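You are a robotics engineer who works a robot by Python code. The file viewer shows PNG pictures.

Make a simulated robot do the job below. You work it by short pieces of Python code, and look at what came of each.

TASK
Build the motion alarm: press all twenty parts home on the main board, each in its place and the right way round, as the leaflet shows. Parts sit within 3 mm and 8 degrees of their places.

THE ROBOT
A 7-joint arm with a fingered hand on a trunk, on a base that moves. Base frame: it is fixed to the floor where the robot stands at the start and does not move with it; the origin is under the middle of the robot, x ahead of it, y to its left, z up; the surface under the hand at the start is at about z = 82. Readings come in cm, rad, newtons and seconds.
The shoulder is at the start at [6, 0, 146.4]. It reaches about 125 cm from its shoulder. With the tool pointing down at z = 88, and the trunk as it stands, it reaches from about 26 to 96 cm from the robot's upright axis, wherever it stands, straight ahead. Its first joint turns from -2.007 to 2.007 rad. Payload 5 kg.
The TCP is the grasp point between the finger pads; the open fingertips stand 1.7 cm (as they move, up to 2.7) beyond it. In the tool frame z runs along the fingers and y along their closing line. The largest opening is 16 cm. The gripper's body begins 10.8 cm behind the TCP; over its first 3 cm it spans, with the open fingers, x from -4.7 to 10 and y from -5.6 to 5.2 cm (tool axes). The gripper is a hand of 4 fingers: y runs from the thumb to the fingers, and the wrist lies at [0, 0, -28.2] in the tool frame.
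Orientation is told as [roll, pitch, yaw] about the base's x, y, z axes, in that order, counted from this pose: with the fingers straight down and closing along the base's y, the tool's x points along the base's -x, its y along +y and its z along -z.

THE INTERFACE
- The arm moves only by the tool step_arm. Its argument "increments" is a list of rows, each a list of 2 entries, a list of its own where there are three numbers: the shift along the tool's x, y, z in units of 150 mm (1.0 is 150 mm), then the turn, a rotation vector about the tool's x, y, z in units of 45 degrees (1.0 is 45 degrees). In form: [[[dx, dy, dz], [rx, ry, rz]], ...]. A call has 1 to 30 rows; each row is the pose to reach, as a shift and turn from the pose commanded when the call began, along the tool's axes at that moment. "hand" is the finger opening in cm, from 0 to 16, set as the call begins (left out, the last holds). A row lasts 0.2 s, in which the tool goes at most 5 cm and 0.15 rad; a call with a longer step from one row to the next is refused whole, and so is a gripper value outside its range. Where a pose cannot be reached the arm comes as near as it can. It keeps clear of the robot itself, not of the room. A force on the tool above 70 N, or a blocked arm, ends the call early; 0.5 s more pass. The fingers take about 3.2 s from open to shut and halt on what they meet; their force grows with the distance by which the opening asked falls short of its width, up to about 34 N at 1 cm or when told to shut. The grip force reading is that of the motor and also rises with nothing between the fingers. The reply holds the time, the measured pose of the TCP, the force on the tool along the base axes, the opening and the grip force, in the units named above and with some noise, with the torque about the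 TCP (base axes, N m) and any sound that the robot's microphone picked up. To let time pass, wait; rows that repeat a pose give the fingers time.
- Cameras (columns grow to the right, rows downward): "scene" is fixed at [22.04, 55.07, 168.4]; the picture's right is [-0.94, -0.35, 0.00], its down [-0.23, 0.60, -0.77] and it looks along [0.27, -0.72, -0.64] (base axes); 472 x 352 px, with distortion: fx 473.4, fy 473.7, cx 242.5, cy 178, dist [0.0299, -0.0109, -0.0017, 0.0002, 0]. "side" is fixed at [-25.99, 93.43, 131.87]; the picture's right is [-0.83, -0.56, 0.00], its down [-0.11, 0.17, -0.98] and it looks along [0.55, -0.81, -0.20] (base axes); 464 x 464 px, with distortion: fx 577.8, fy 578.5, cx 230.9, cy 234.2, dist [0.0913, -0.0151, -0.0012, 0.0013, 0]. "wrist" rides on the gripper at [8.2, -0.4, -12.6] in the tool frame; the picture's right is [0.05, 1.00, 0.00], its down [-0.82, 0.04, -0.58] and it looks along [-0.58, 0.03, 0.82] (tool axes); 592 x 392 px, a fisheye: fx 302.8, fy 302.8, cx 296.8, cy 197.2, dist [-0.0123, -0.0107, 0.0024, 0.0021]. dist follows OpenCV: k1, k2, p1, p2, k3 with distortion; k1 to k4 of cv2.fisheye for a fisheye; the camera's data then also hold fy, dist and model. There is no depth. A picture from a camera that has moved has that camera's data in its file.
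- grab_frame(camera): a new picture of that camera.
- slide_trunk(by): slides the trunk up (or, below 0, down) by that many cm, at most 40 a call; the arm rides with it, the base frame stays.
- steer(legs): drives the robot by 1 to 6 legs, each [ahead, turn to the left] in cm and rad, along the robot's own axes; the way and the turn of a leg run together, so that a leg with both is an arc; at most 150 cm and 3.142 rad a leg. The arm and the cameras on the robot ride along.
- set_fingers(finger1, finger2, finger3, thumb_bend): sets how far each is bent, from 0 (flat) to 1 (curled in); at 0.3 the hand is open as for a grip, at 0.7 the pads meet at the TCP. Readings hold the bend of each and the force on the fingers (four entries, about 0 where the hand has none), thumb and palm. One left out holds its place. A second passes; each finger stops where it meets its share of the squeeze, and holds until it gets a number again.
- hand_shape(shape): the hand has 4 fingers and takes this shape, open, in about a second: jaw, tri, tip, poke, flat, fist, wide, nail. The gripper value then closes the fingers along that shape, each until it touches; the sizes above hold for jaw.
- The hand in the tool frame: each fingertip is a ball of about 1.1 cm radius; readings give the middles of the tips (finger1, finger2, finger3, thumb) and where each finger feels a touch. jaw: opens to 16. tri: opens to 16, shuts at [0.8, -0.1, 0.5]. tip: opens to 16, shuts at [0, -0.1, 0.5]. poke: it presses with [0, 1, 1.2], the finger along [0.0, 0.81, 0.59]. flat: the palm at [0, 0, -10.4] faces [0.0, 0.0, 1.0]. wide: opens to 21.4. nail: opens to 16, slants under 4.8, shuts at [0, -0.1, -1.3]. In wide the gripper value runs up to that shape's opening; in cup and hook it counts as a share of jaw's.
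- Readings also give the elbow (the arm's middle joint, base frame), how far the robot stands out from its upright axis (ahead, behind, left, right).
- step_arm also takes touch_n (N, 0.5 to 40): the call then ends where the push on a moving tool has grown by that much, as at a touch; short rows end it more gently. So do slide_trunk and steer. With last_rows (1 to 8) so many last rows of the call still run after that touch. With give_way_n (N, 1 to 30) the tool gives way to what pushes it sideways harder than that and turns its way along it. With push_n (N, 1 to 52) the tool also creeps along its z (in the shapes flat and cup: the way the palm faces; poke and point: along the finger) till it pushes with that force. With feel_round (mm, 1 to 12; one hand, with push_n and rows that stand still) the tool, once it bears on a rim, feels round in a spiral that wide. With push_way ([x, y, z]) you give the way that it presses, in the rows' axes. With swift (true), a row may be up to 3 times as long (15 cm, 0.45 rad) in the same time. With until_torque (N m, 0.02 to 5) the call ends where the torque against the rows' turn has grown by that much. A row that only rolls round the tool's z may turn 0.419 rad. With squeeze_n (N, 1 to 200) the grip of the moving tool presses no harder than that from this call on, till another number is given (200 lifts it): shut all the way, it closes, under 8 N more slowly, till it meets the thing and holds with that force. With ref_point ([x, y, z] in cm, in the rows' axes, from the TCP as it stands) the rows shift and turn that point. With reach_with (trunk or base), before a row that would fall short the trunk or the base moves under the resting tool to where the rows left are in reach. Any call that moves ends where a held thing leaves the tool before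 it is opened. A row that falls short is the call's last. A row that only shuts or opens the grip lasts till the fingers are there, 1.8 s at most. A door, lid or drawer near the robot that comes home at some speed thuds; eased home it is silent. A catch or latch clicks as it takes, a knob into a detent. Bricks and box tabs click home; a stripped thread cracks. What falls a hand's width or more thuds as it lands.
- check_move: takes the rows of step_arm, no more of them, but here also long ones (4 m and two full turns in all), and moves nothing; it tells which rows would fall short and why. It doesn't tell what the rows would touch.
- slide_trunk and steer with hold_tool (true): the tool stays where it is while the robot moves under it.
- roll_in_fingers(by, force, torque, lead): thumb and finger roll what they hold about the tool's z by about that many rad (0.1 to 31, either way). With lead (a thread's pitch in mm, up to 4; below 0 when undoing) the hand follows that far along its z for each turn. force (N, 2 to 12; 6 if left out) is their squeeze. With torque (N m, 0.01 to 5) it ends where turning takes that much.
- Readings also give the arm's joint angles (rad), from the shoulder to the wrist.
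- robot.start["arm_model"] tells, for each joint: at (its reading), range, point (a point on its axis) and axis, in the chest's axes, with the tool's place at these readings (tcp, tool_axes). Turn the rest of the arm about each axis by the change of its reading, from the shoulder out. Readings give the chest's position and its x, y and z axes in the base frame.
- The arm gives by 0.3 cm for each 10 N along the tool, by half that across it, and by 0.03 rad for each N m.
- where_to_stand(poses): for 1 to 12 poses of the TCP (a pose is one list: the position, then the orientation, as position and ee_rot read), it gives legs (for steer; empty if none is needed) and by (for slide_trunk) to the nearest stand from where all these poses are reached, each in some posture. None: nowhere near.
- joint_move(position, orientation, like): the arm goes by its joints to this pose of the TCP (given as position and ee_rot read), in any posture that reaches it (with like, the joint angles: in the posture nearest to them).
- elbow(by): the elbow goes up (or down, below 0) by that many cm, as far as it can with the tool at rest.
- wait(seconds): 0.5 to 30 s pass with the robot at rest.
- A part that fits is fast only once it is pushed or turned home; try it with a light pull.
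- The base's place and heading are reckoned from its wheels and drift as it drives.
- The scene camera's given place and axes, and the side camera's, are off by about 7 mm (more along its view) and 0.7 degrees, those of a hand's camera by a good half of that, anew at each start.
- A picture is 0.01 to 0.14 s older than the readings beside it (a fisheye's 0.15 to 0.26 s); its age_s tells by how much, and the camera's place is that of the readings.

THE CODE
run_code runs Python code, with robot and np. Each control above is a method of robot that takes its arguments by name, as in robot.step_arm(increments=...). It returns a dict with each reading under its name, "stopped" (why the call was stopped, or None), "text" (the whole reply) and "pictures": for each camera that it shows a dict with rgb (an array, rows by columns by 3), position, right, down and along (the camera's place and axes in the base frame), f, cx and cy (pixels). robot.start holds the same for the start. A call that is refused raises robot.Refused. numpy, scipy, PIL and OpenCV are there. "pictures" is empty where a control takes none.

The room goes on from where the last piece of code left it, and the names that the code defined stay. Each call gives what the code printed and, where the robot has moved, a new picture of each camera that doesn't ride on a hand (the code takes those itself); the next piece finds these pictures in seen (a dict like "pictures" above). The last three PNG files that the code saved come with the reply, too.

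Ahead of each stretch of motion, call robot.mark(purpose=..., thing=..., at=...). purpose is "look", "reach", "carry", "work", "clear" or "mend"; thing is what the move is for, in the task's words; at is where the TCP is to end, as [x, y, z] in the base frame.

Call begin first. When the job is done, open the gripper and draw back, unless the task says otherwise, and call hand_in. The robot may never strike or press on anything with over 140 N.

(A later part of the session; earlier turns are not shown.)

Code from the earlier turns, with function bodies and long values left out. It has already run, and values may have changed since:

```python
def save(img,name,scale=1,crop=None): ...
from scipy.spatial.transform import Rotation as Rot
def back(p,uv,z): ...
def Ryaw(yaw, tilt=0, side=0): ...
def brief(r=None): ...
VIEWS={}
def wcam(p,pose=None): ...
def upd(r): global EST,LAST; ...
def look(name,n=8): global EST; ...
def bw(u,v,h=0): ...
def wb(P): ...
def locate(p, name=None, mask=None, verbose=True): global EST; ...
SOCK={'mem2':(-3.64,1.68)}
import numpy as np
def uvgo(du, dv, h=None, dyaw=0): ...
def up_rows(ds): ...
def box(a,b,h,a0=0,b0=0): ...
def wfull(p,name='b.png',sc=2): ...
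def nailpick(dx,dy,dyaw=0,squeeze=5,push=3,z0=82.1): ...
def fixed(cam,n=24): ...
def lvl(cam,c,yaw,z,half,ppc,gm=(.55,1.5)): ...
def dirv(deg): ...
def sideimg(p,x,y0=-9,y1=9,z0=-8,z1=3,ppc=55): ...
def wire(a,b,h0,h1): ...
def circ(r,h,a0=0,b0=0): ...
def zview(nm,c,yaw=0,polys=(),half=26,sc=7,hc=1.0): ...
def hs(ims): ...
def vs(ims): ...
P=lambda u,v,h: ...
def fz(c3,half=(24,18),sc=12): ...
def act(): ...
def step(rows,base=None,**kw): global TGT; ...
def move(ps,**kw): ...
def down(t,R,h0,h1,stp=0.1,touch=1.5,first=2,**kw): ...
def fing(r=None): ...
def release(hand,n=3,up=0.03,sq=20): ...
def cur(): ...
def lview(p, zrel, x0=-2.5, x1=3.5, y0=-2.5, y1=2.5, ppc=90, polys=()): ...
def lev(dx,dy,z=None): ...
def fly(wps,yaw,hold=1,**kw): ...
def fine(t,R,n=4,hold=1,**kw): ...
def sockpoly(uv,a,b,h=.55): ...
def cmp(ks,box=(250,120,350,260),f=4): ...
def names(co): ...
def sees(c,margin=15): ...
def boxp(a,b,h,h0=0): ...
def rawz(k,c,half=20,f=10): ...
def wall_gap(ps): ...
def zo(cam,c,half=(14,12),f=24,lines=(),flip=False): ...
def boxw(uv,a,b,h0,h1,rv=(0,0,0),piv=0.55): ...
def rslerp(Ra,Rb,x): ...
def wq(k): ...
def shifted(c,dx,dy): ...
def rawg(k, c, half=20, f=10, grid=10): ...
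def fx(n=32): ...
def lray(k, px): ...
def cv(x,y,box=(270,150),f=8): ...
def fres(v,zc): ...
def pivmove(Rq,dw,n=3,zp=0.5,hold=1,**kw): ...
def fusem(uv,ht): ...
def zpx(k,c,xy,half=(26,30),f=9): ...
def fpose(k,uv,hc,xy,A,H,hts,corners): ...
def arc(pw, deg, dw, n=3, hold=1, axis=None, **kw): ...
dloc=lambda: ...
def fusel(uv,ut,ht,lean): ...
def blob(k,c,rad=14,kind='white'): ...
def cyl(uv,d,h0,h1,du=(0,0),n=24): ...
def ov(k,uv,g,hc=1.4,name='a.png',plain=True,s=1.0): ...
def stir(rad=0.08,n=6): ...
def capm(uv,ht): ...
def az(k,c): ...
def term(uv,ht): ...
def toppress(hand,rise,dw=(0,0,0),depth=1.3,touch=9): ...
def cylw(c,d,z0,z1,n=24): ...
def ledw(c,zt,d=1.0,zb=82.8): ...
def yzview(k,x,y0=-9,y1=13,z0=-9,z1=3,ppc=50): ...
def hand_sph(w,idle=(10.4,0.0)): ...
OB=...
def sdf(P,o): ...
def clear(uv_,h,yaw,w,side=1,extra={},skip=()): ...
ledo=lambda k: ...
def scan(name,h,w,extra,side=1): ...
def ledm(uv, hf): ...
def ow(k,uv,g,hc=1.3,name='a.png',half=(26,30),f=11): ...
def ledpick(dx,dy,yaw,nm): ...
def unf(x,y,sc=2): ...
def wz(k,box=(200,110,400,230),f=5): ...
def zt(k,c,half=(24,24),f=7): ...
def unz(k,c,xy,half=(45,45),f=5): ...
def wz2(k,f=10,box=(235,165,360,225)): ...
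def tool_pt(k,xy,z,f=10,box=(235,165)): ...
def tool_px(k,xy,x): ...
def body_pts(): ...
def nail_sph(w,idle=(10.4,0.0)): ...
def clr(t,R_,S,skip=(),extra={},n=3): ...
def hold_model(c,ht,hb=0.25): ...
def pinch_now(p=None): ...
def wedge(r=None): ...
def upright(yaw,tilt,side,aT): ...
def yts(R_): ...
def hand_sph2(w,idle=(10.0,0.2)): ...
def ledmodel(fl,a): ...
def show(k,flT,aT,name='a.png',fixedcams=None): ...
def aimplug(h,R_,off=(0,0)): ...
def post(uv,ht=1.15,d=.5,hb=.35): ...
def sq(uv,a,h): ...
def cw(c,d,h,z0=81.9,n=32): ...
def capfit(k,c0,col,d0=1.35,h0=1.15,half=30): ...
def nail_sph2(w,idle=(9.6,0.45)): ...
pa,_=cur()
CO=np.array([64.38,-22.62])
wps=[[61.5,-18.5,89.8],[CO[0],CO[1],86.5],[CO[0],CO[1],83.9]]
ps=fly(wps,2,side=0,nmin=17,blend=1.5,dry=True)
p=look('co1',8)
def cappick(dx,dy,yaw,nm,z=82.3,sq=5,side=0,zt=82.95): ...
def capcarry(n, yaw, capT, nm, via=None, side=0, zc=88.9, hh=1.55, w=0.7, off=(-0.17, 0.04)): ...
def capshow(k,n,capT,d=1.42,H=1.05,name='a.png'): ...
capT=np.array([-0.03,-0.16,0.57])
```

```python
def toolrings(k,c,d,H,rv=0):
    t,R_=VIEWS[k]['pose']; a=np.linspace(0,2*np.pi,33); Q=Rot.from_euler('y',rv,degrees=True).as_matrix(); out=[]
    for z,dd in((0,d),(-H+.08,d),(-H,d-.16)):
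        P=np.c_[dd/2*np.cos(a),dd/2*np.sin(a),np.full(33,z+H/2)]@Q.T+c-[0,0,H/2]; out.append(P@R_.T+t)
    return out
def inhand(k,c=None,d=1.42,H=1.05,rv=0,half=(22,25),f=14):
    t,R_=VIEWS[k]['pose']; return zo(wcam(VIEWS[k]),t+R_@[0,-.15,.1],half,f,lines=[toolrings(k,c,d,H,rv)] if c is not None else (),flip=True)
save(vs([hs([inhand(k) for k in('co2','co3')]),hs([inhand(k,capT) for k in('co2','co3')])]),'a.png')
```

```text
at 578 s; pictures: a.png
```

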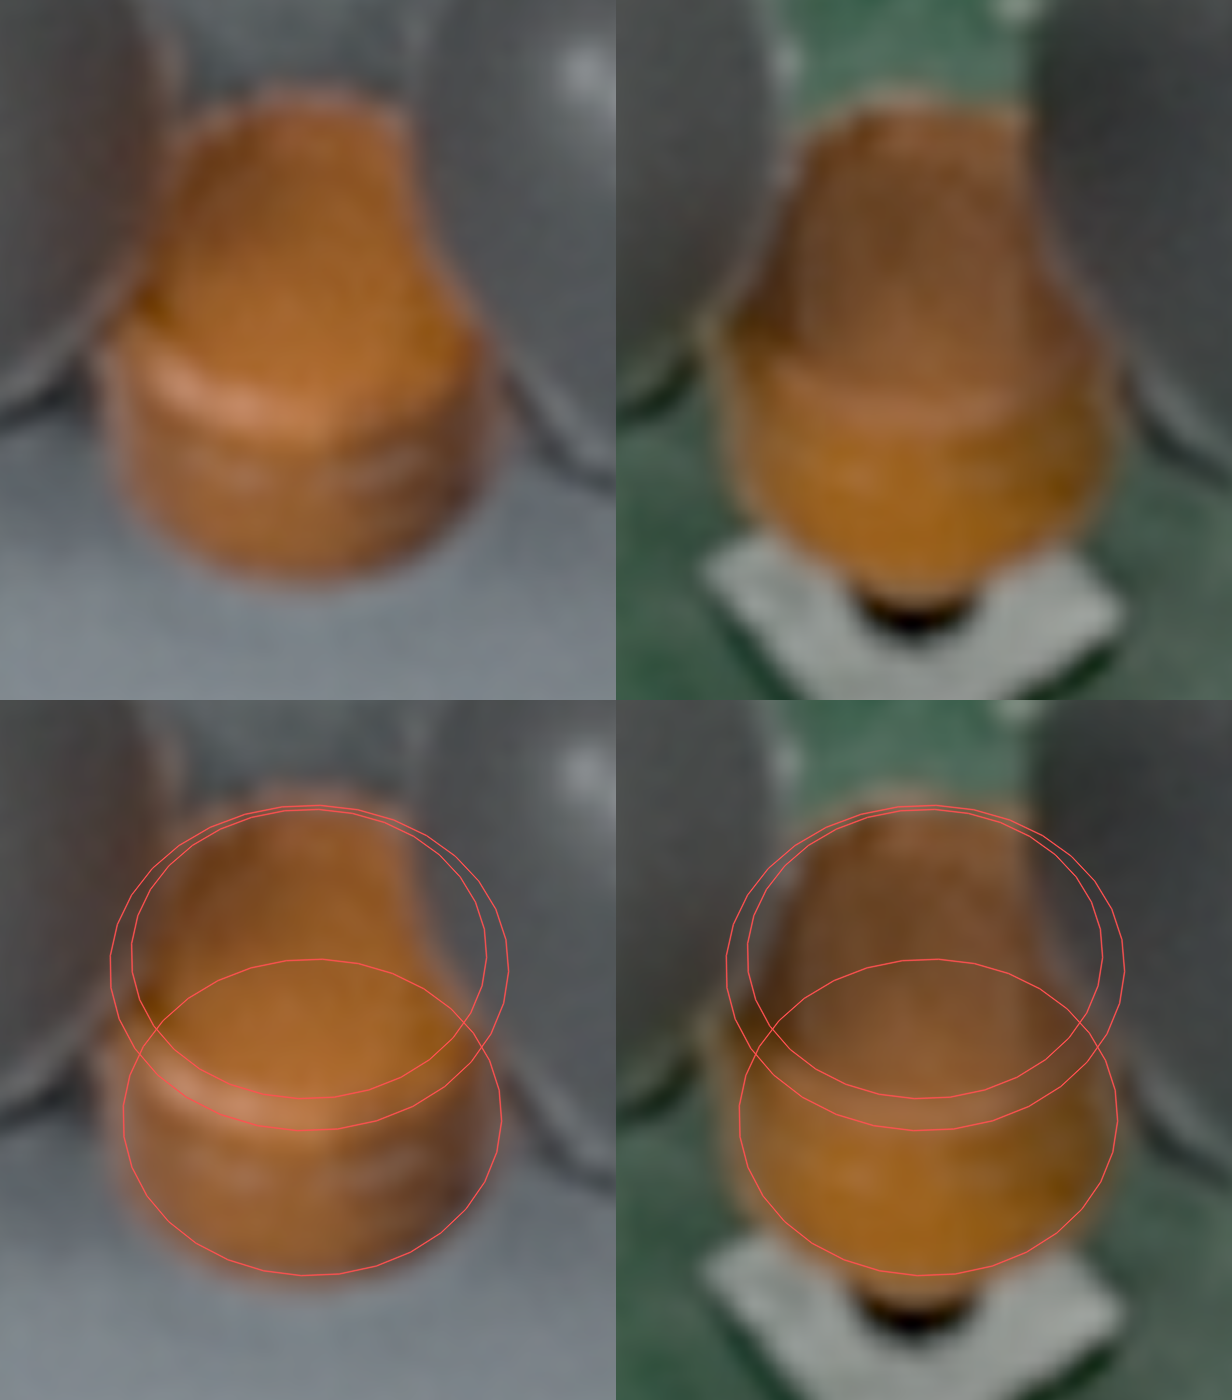

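```python
capT=np.array([0.0,-0.13,0.52])
def capdown(n,capT,yaw,side=0,h0=1.25,h1=0.3,touch=2):
    R_=Ryaw(yaw,0,side); tq=bw(*SOCK[n],0).reshape(3)-R_@capT; print('shift',(tq-act()[0])[:2].round(2))
    return down(tq,R_,tq[2]+h0,tq[2]+h1,stp=0.08,touch=touch,first=2)
robot.mark(purpose="work",thing="orange button cap",at=bw(*SOCK['arm'],0.9).reshape(3).round(2).tolist())
r=capdown('arm',capT,35)
p=look('co4',6); locate(p); capshow('co4','arm',capT,d=1.46)
```

```text
shift [-0.01  0.03]
t 579.5 pos [42.77, -6.05, 85.08] rpy [-0.3 -0.1 35.1] F [0.1, 1.0, 0.1] T [0.02, 0.0, -0.01] w 0.7 g 4.9 stop stopped in row 7: the force on the tool changed by as much as was asked; the commanded pose now lies on the row's line, as far along as the tool got
[0.1, 5.1, 0.0, 0.1, 3.7, 0.0] [None, [0.12, 0.56, -0.37], None, [0.03, -0.92, -0.24]]
located with 19 dots, err 0.13 shift [ 0.2   0.   -0.06] [0.0006 0.0004 0.0003] tcp uvh [-0.94 -5.89  1.27] rpy [-0.23 -0.06 35.04]
cap underside uvh [-0.85 -5.79  0.75] error [-0.07  0.06]
at 580 s; pictures: scene, side, a.png
```

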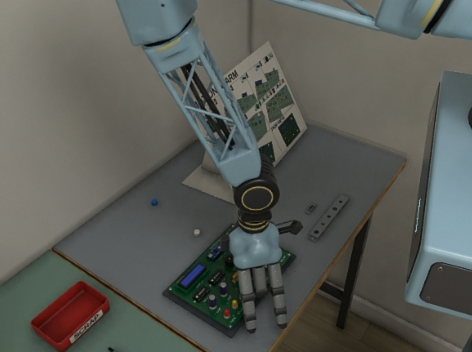

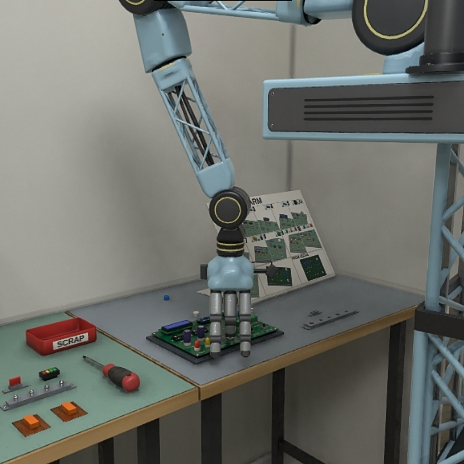

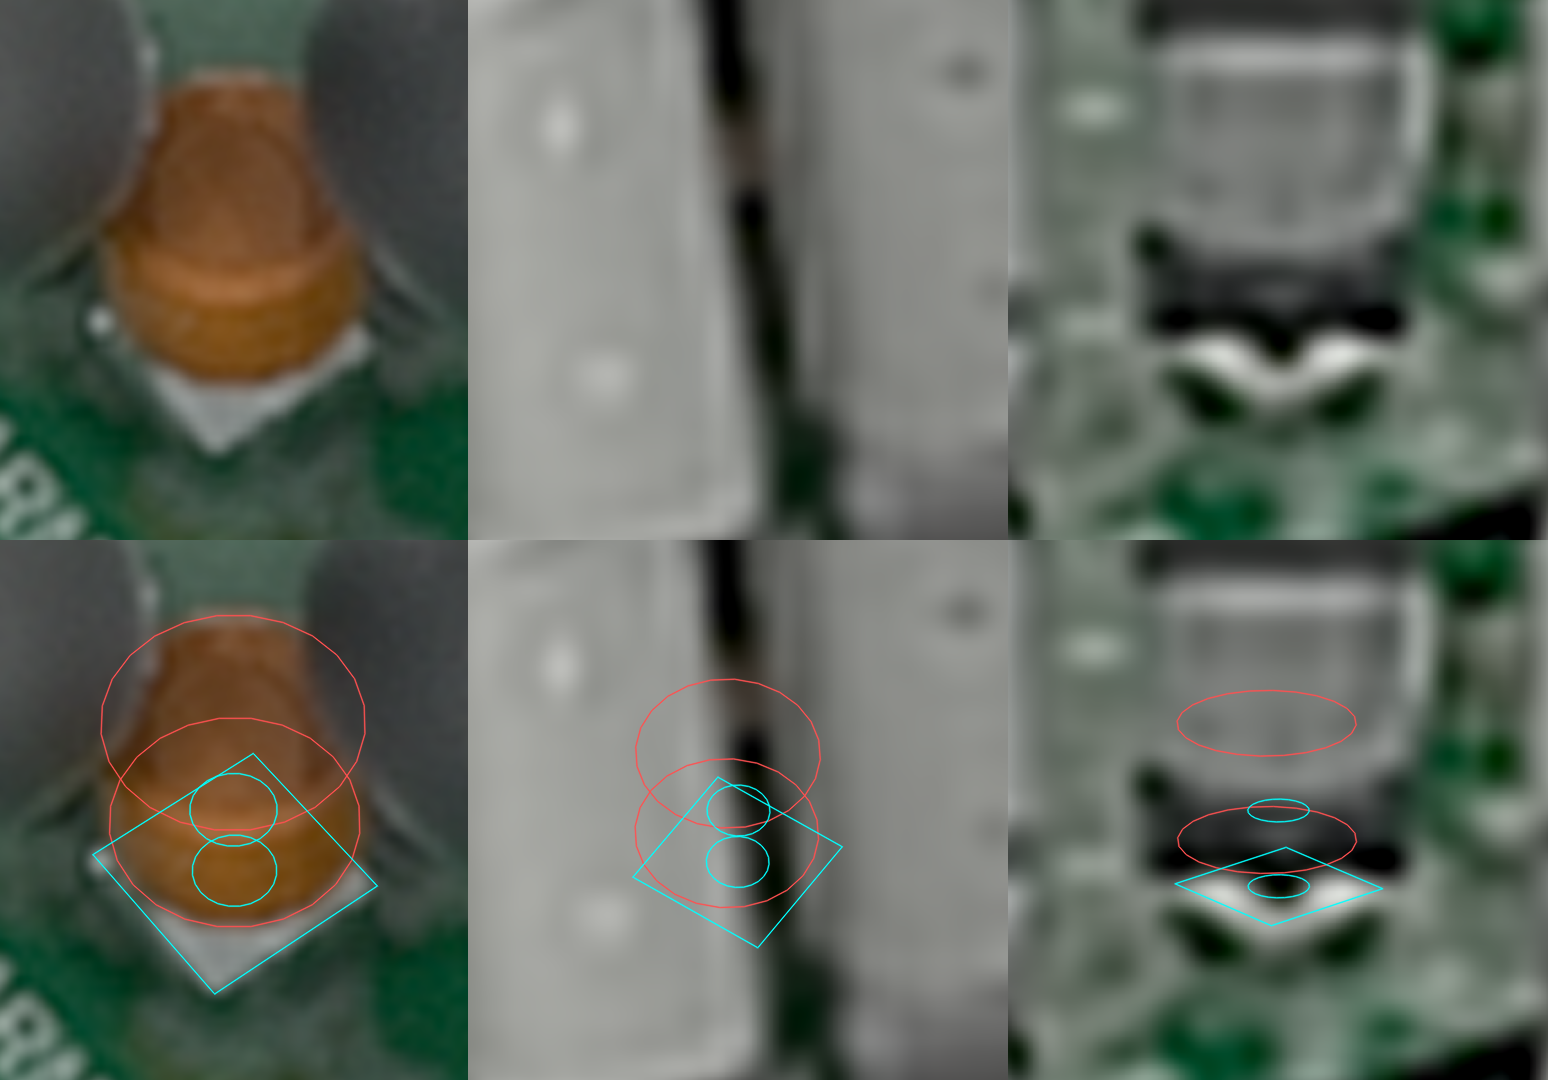

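```python
save(vs([hs([inhand(k) for k in('co3','co4')]),hs([inhand('co3',np.array([0,-.13,.52]),1.46,1.08,2),inhand('co4',np.array([0,-.13,.5]),1.46,1.08,-8)])]),'a.png'); brief()
```

```text
t 579.5 pos [42.77, -6.05, 85.08] rpy [-0.3 -0.1 35.1] F [0.1, 1.0, 0.1] T [0.02, 0.0, -0.01] w 0.7 g 4.9 stop stopped in row 7: the force on the tool changed by as much as was asked; the commanded pose now lies on the row's line, as far along as the tool got
at 580 s; pictures: a.png
```

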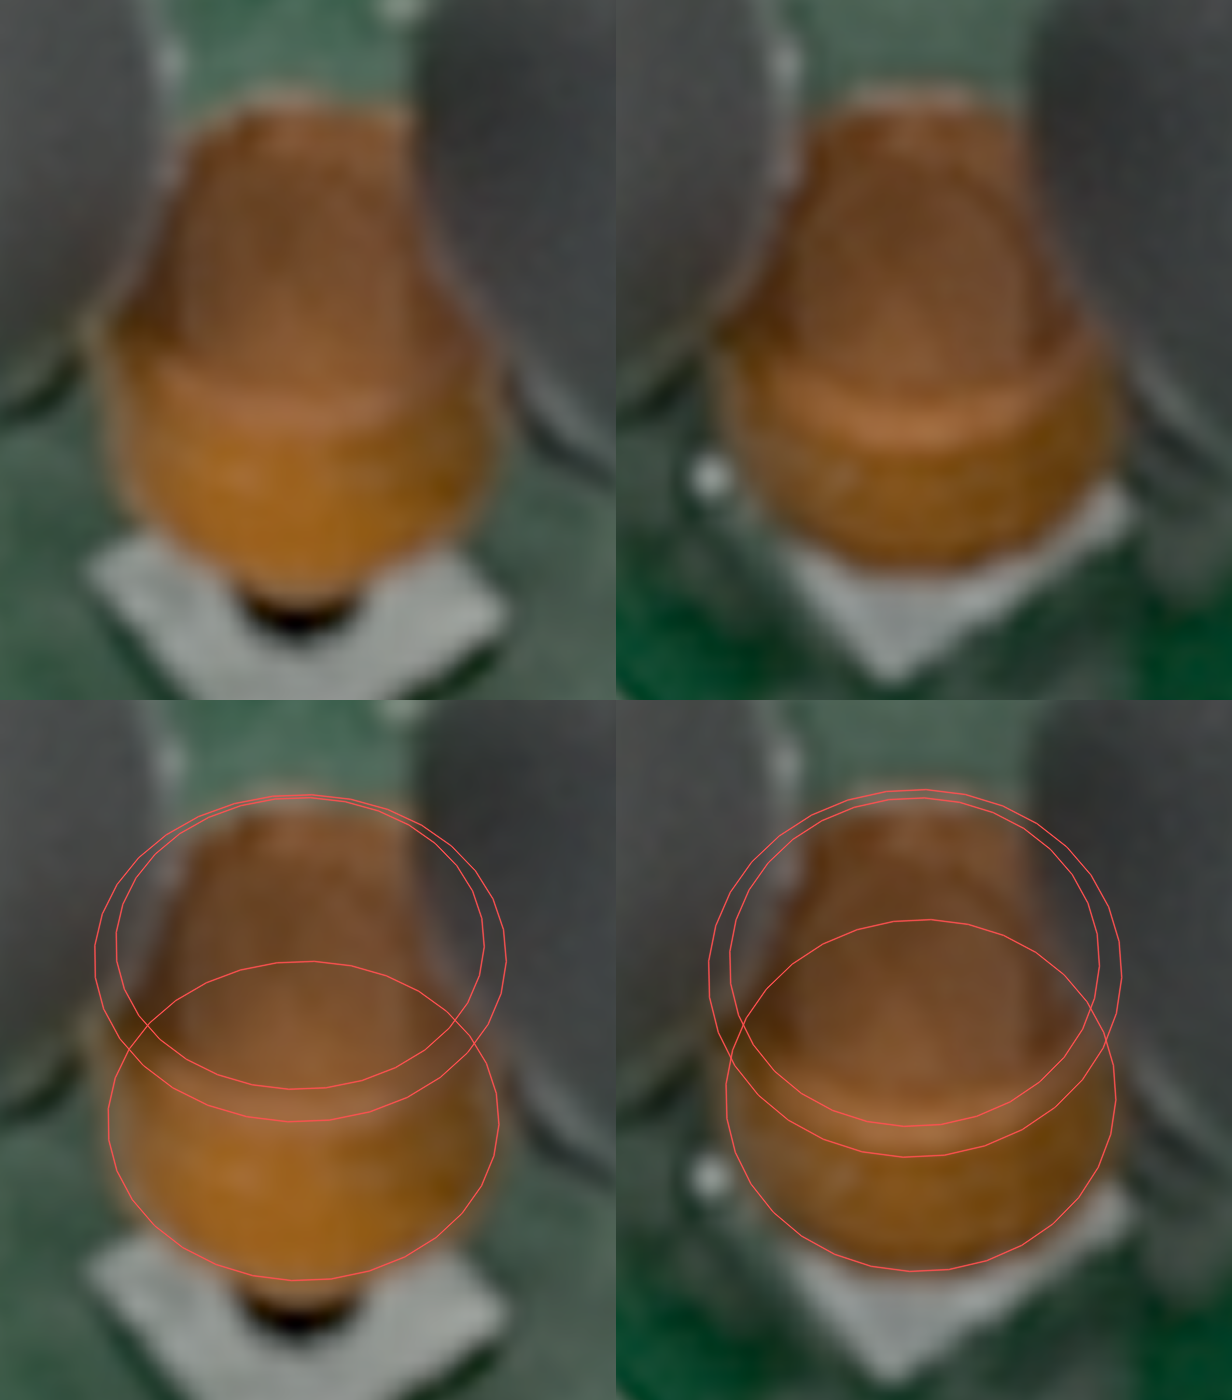

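```python
def shiftstir(x,y,rad=0.05,n=5):
    o=[(x*.7,y*.7),(x,y)]+[(x+rad*np.cos(a),y+rad*np.sin(a)) for a in np.pi+np.arange(n)*2*np.pi/n]+[(x,y)]
    return [[[a/15,b/15,0],[0,0,0]] for a,b in o]
r=step(shiftstir(-0.1,0.04),push_n=6); brief(); fing()
p=look('co5',6); locate(p); capshow('co5','arm',capT,d=1.46)
save(hs([inhand(k) for k in('co4','co5')]),'b.png')
```

```text
t 581.3 pos [42.95, -6.01, 84.49] rpy [-0.3 -0.1 35. ] F [-0.8, -0.5, 6.2] T [0.01, 0.02, 0.01] w 0.82 g 5.1 stop None
[[3.08, 11.14, -0.39], [0.01, 1.36, -1.25], [-2.98, 9.98, 0.26], [-0.01, -1.77, -1.41]] [0.1, 6.8, 0.0, 0.1, 5.4, 0.1] [None, [0.08, 0.63, -0.42], None, [0.08, -0.98, -0.24]]
located with 21 dots, err 0.18 shift [ 0.21  0.03 -0.03] [0.0001 0.0005 0.0011] tcp uvh [-1.01 -5.85  0.68] rpy [-0.27 -0.07 35.07]
cap underside uvh [-0.93 -5.75  0.16] error [-0.15  0.1 ]
at 581 s; pictures: scene, side, a.png, b.png
```

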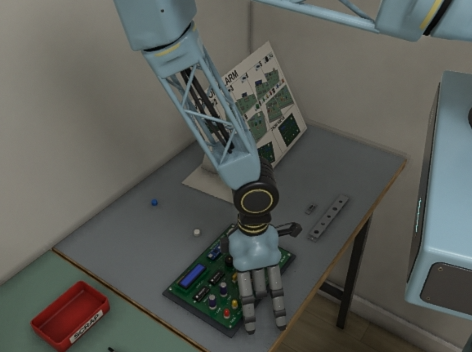

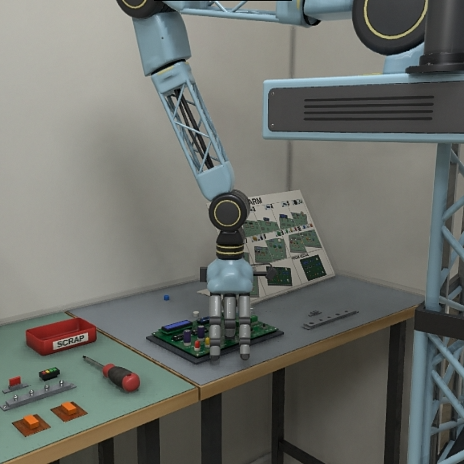

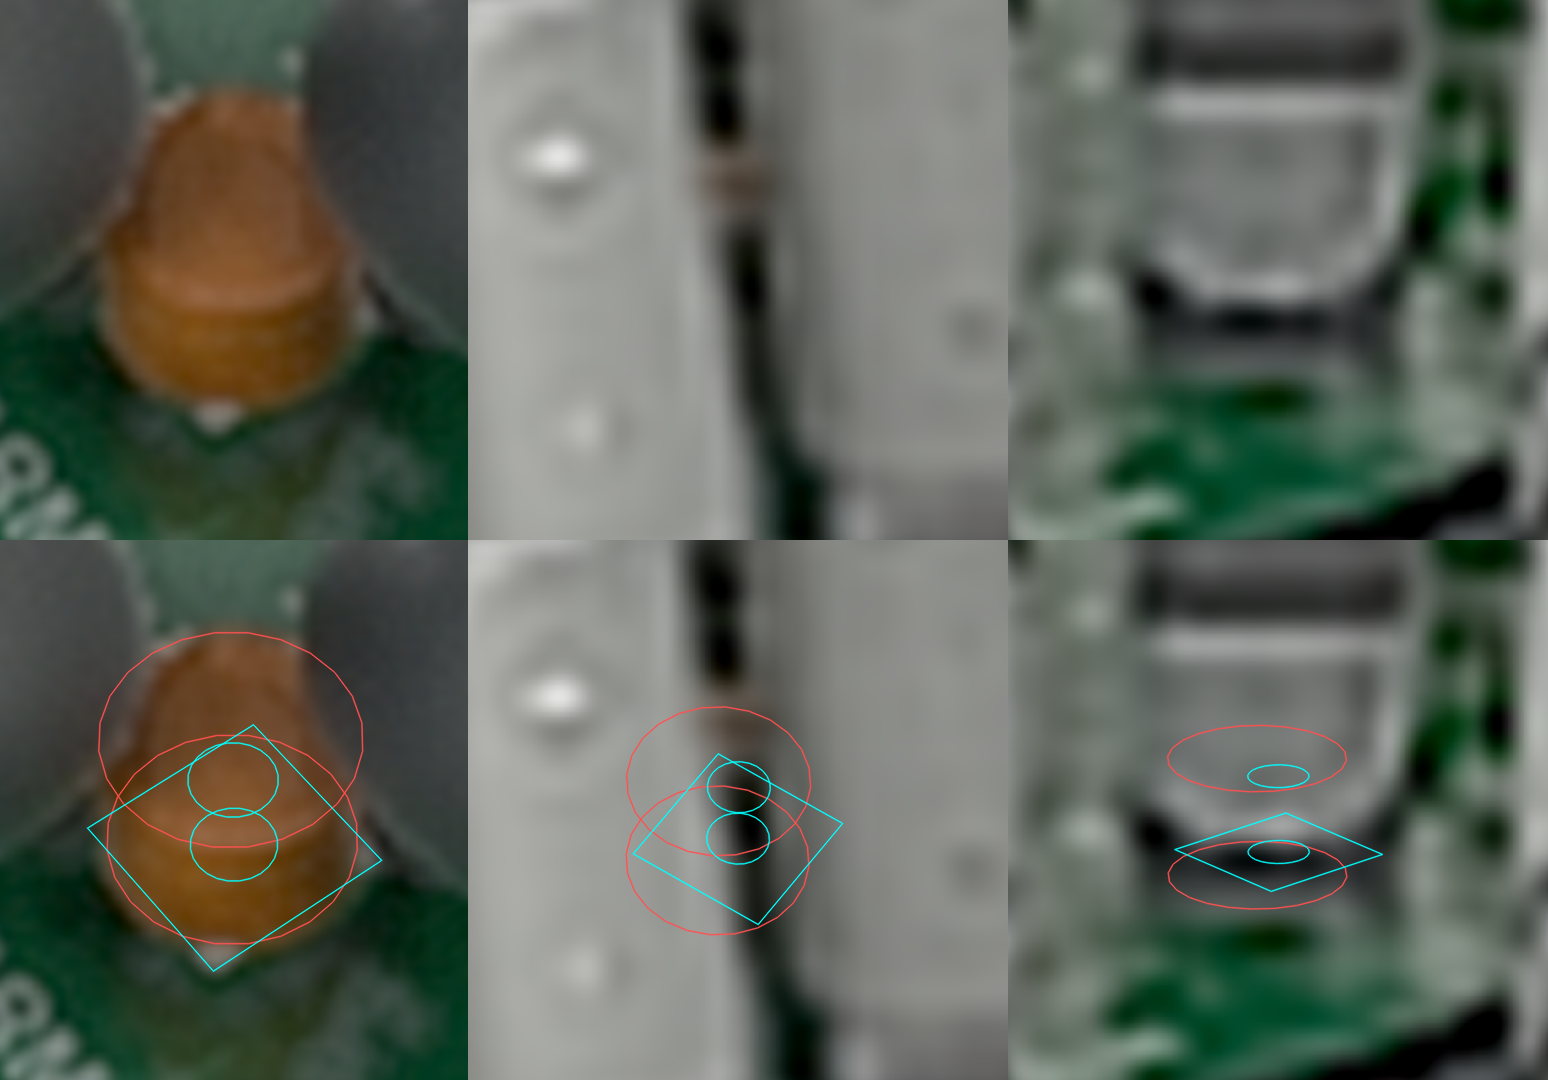

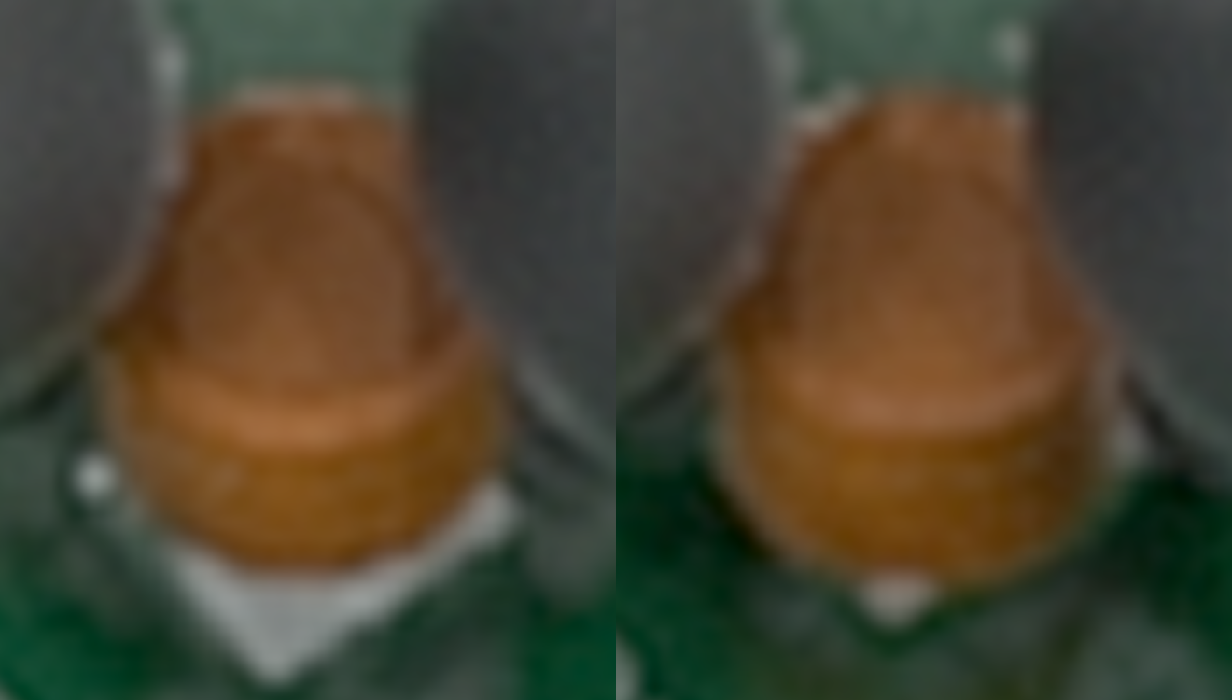

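```python
r=step([[[0.03/15,0,0],[0,0,0]]]*4,hand=0,squeeze_n=8,push_n=11); brief(); fing()
p=look('co6',6); locate(p); save(hs([inhand(k) for k in('co5','co6')]),'b.png')
```

```text
>>> heard: snap
t 582.3 pos [42.82, -6.04, 84.27] rpy [-0.3 -0.1 35. ] F [1.7, 1.0, 9.2] T [-0.01, 0.01, 0.01] w 0.91 g 8.1 stop None
[[3.0, 10.29, 0.19], [0.03, 1.3, -1.28], [-3.06, 9.48, 0.4], [0.01, -1.78, -1.47]] [0.0, 10.9, 0.0, 0.1, 9.4, 0.0] [None, [0.11, 0.55, -0.5], None, [-0.03, -0.87, -0.4]]
located with 19 dots, err 0.12 shift [0.26 0.02 0.04] [0.0005 0.0024 0.0019] tcp uvh [-0.99 -5.83  0.58] rpy [-0.29 -0.1  35.09]
at 582 s; pictures: scene, side, b.png
```

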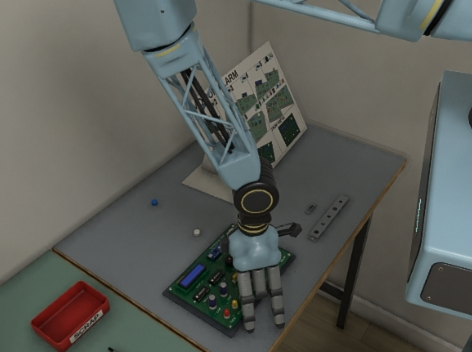

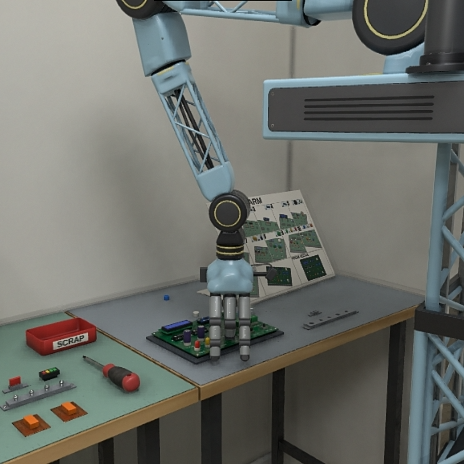

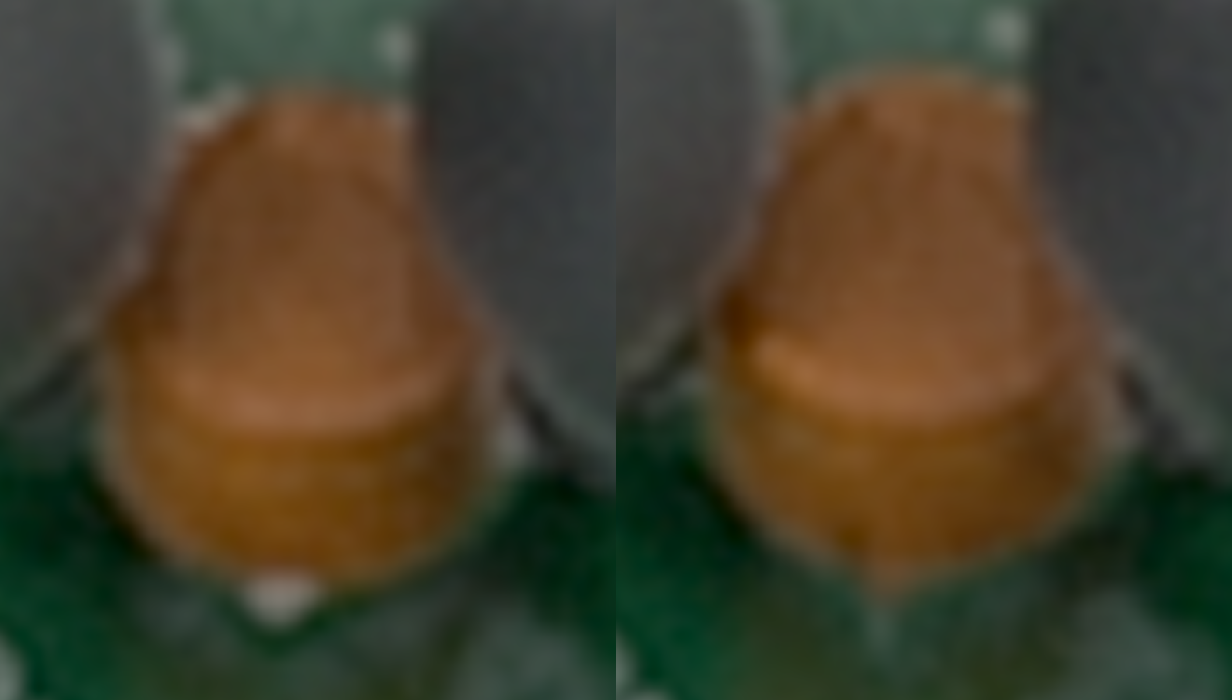

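```python
OB['carm']=('c',*SOCK['arm'],.73,1.45)
CW=back(wcam(VIEWS['co1']),np.array([unf(353,507)]),82.95)[0][:2]; print(CW, wb(np.r_[CW,82]).round(2))
print(clr(act()[0]+[0,0,.2],act()[1],nail_sph2(1.7,(12,-1)),skip=('carm','parm','barm')))
for yaw in(-40,-30,-20): print(yaw,clr(np.r_[CW,82.25],Ryaw(yaw),nail_sph2(1.7,(12.4,-1.4)),skip=('table',),n=2),clr(np.r_[CW,82.25],Ryaw(yaw),nail_sph2(.7),skip=('table',),n=1),wall_gap([(np.r_[CW,82.25],Ryaw(yaw))]))
robot.mark(purpose="clear",thing="orange button cap",at=[42.8,-6.0,88])
r=step(up_rows([0.15,0.25,0.3]),hand=1.8,squeeze_n=20); brief(); fing()
```

```text
[ 61.29820115 -17.26784493] [ 5.44 14.6  -1.76]
[(0.65, 'fuse', [0.0, -2.7, -1.6]), (0.77, 'pcb', [0.6, 1.4, -0.0]), (0.99, 'zA', [1.2, -5.2, -1.4])]
-40 [(1.92, 'plate', [1.2, -5.2, -1.4]), (2.56, 'pcb', [1.2, -5.5, -1.8])] [(2.11, 'plate', [1.2, -4.8, -1.4])] [16.3 51.7  8.1]
-30 [(2.66, 'plate', [1.2, -5.2, -1.4]), (3.38, 'pcb', [1.2, -5.5, -1.8])] [(2.77, 'plate', [1.2, -4.8, -1.4])] [18.2 51.4  7.7]
-20 [(2.5, 'plate', [3.0, 12.4, -1.4]), (3.31, 'pcb', [3.0, 12.4, -1.4])] [(2.14, 'plate', [3.0, 9.6, 0.4])] [19.6 51.2  7.5]
t 583.4 pos [42.94, -5.92, 84.32] rpy [-0.2 -0.2 35.1] F [0.2, -0.2, -0.8] T [0.0, 0.03, -0.02] w 1.7 g 0.0 stop None
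[[2.98, 10.39, 0.13], [-0.03, 1.78, -1.23], [-2.98, 9.87, 0.25], [0.02, -2.21, -1.44]] [0.0, 0.0, 0.1, 0.0, 0.1, 0.1] None
at 583 s; pictures: scene, side
```

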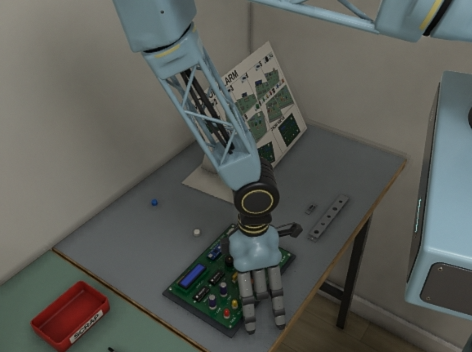

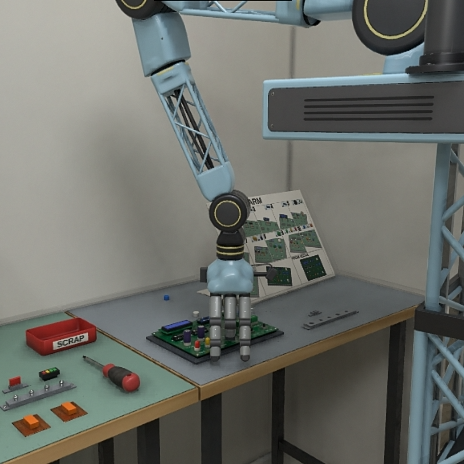

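```python
def goto_loose(c,yaw,nm,what,zh=83.9,zc=88.7,hand=None,side=0,via=None,w=1.7):
    pa,_=cur(); d=np.array(c)-pa[:2]; d/=np.linalg.norm(d)
    wps=[[pa[0],pa[1],zc-2.0],np.r_[pa[:2]+2*d,zc]]+(via or [])+[np.r_[c-1.5*d,zc-0.5],[c[0],c[1],zh+2],[c[0],c[1],zh]]
    ps=fly(wps,yaw,side=side,v=3.6,lead=1,tail=1,blend=1.4,dry=True)
    cl=[clr(t,Q,nail_sph2(w,(10.2,0.1)),n=1)[0][:2] for t,Q in ps]; print(cl)
    assert min(c_[0] for c_ in cl[1:])>0.25
    robot.mark(purpose="reach",thing=what,at=[round(c[0],2),round(c[1],2),82.3])
    kw={} if hand is None else dict(hand=hand,squeeze_n=20)
    r=fly(wps,yaw,side=side,v=3.6,lead=1,tail=1,blend=1.4,**kw); fing()
    p=look(nm,8); print(p['pose'][0].round(2)); return p
p=goto_loose(CW,-15,'cw1','white button cap')
save(lview(p,p['pose'][0][2]-83.05,-2.5,2.5,-3,3,ppc=130),'a.png'); wfull(p,'b.png')
```

```text
11 rows; gaps [19.6 51.2  7.3] | every row is in reach
[(0.46, 'carm'), (1.85, 'carm'), (2.01, 'red'), (0.64, 'cap1'), (0.96, 'cap2'), (0.95, 'cap2'), (1.98, 'disp'), (1.82, 'disp'), (2.25, 'disp'), (1.45, 'table'), (0.9, 'table')]
11 rows; gaps [19.6 51.2  7.3] | every row is in reach
t 586.0 pos [61.17, -17.23, 83.79] rpy [ -0.2   0.5 -15.2] F [-0.1, -0.2, 0.1] T [0.01, -0.03, 0.0] w 1.79 g 0.1 stop None
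[[3.06, 12.47, -1.44], [-0.05, 1.89, -1.16], [-2.99, 12.41, -1.46], [-0.03, -2.18, -1.4]] [0.0, 0.1, 0.0, 0.0, 0.1, 0.1] None
[ 61.2  -17.23  83.81]
at 586 s; pictures: scene, side, a.png, b.png
```

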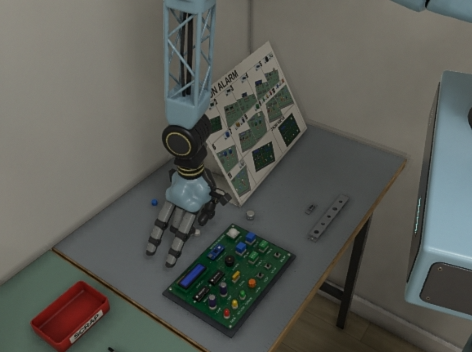

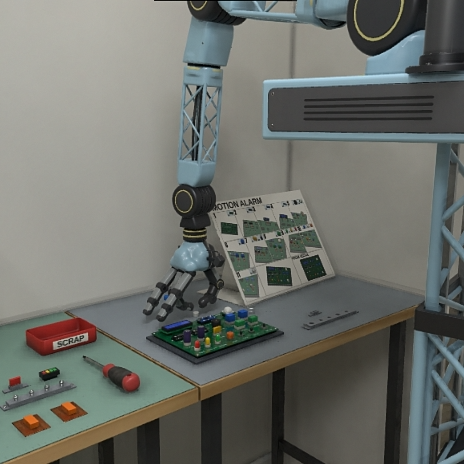

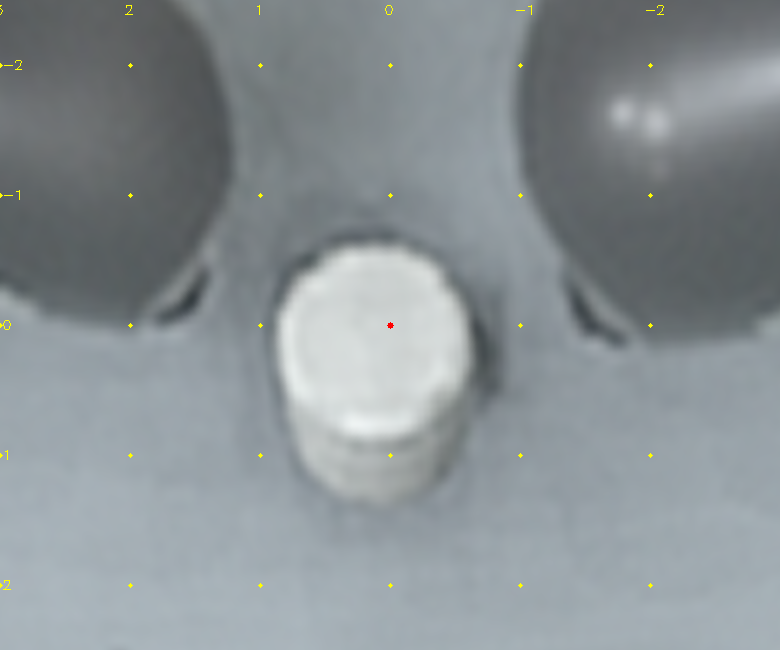

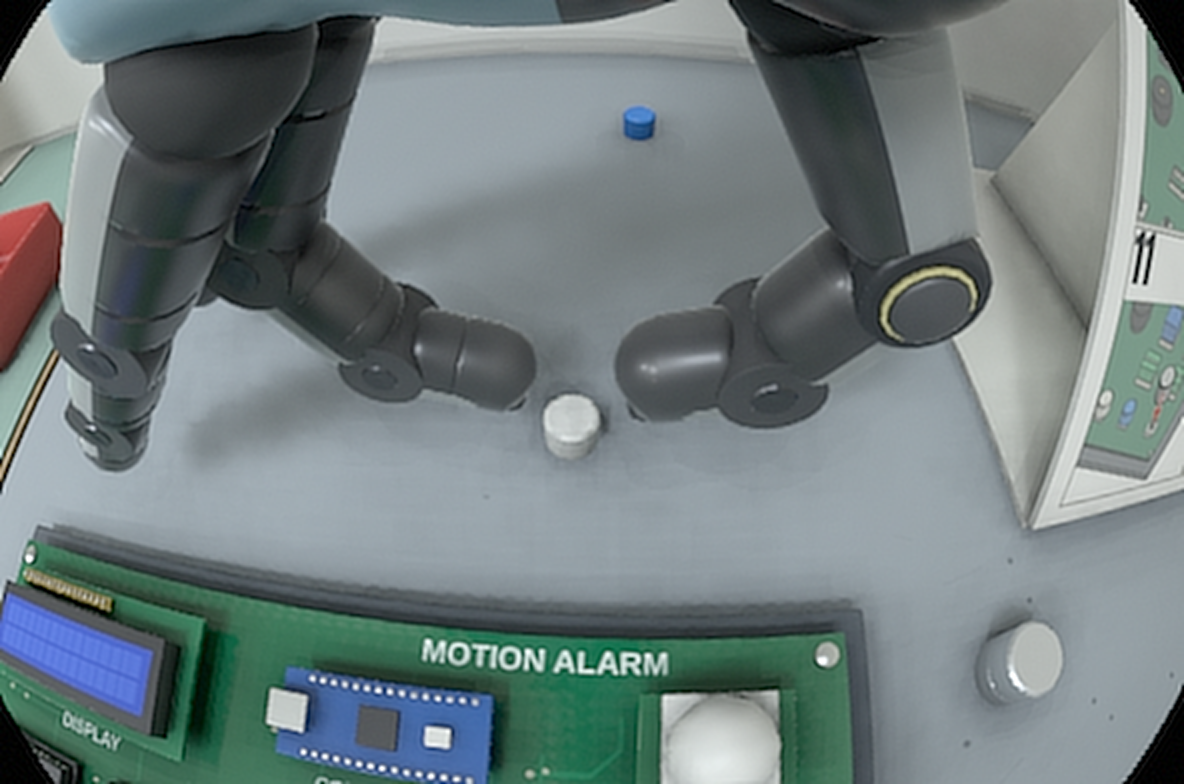

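```python
r=cappick(0.2,0.21,-15,'cw2',z=82.3,zt=83.22)
capT=np.array([0.0,-0.13,0.27])
save(hs([inhand('co3',np.array([.17,-.13,.26]),1.46,1.08),inhand('cw2',capT,1.46,1.08)]),'b.png')
```

```text
t 587.0 pos [60.93, -16.93, 82.24] rpy [  0.3  -0.1 -15. ] F [-0.6, 0.0, 0.1] T [-0.01, 0.03, -0.01] w 1.79 g 0.0 stop None
[[3.06, 12.47, -1.44], [-0.05, 1.89, -1.16], [-2.99, 12.41, -1.46], [-0.03, -2.18, -1.4]] [0.0, 0.0, 0.1, 0.1, 0.1, 0.1] None
t 588.9 pos [60.94, -17.0, 82.36] rpy [  0.7  -0.4 -15. ] F [0.7, 2.4, 4.9] T [0.49, -0.2, 0.02] w 0.71 g 5.3 stop None
[[2.96, 11.22, -0.54], [-0.08, 1.37, -1.12], [-3.04, 10.96, -0.31], [-0.13, -1.83, -1.42]] [1.1, 3.6, 3.4, 0.0, 3.5, 0.1] [[3.03, 11.15, 0.52], [-0.36, 0.63, -0.55], [-2.99, 11.01, 0.54], [-0.21, -0.91, -0.44]]
contact dirs (tool) [[-0.28, -0.74, 0.57], [-0.08, 0.92, 0.98]] world [[0.08, -0.78, -0.58], [0.33, 0.88, -0.97]]
[ 60.98 -16.96  82.41]
at 589 s; pictures: scene, side, a.png, b.png
```

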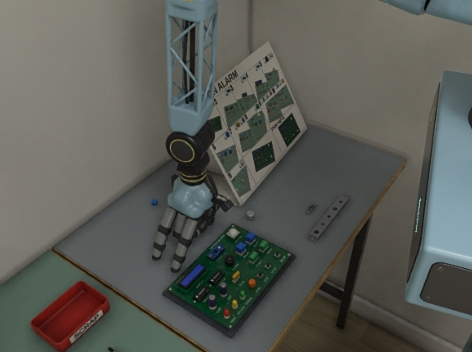

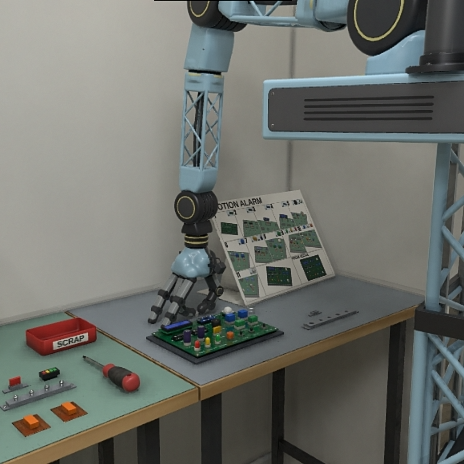

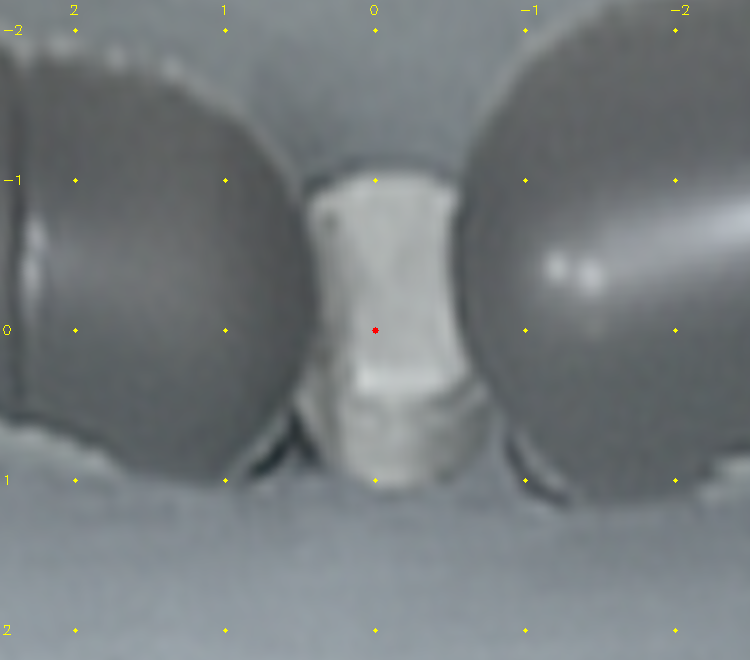

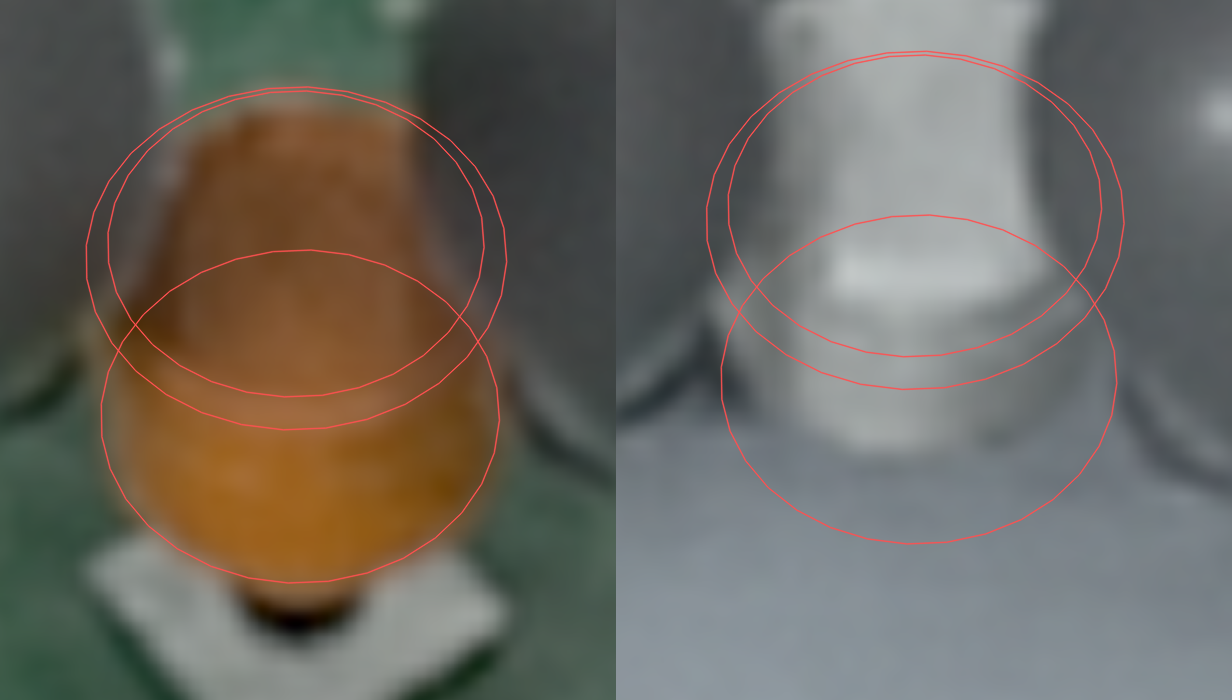

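```python
capT=np.array([-0.34,-0.12,0.28])
for yaw in(72,76,80,84,88):
    R_=Ryaw(yaw); t=bw(*SOCK['test'],.33).reshape(3)-R_@capT
    print(yaw,clr(t,R_,nail_sph2(.85),skip=('ptest','btest','pcb'),n=2),clr(t+[0,0,.1],R_,nail_sph2(1.7),skip=('ptest','btest','pcb'),n=1))
robot.mark(purpose="carry",thing="white button cap",at=bw(*SOCK['test'],0.9).reshape(3).round(2).tolist())
r=capcarry('test',82,capT,'cw3'); capshow('cw3','test',capT,d=1.46)
save(hs([inhand('cw2',capT,1.46,1.08,half=(22,30)),inhand('cw3',capT,1.46,1.08,half=(22,30))]),'b.png')
```

```text
72 [(0.08, 'zA', [1.2, -4.5, -1.2]), (1.02, 'table', [-3.0, 9.6, 0.4])] [(0.08, 'zA', [1.2, -4.5, -1.1])]
76 [(0.38, 'zA', [1.2, -3.7, -1.2]), (1.02, 'table', [-3.0, 9.6, 0.4])] [(0.38, 'zA', [1.2, -4.0, -1.2])]
80 [(0.61, 'zA', [1.2, -3.3, -1.4]), (1.02, 'table', [-3.0, 9.6, 0.4])] [(0.66, 'zA', [1.2, -4.0, -1.2])]
84 [(0.84, 'zA', [1.2, -3.3, -1.4]), (1.02, 'table', [-3.0, 9.6, 0.4])] [(0.9, 'zA', [0.0, -2.7, -1.6])]
88 [(0.89, 'fuse', [-1.2, -4.5, -1.2]), (1.02, 'table', [-3.0, 9.6, 0.4])] [(0.9, 'fuse', [-1.2, -4.9, -1.2])]
17 rows; gaps [20.  50.   7.4] | every row is in reach
[(-0.54, 'table'), (0.62, 'table'), (1.86, 'pcb'), (1.05, 'disp'), (2.2, 'disp'), (2.33, 'disp'), (2.3, 'disp'), (1.87, 'fuse'), (0.92, 'cap2'), (1.84, 'green'), (2.19, 'green'), (3.21, 'zA'), (3.26, 'zA'), (3.01, 'zA'), (1.83, 'ptest'), (0.87, 'ptest'), (0.55, 'ptest')]
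17 rows; gaps [20.  50.   7.4] | every row is in reach
t 592.7 pos [41.87, -9.62, 85.56] rpy [ 0.2  0.6 81.9] F [-0.1, 0.6, 0.5] T [-0.01, 0.0, 0.0] w 0.69 g 5.1 stop None
[[3.03, 10.96, -0.36], [-0.08, 1.37, -1.12], [-2.99, 10.02, 0.24], [-0.13, -1.83, -1.42]] [0.0, 3.6, 0.1, 0.1, 3.6, 0.1] [None, [-0.29, 0.63, -0.4], None, [-0.22, -0.88, -0.33]]
contact dirs (tool) [[-0.21, -0.74, 0.72], [-0.09, 0.95, 1.09]] world [[0.76, 0.1, -0.72], [-0.93, 0.21, -1.09]]
located with 18 dots, err 0.14 shift [ 0.31  0.01 -0.01] [0.0023 0.0009 0.0003] tcp uvh [ 2.79 -5.95  1.82] rpy [ 0.23  0.52 81.87]
cap underside uvh [ 2.44 -5.87  1.54] error [ 0.06 -0.02]
at 593 s; pictures: scene, side, a.png, b.png
```

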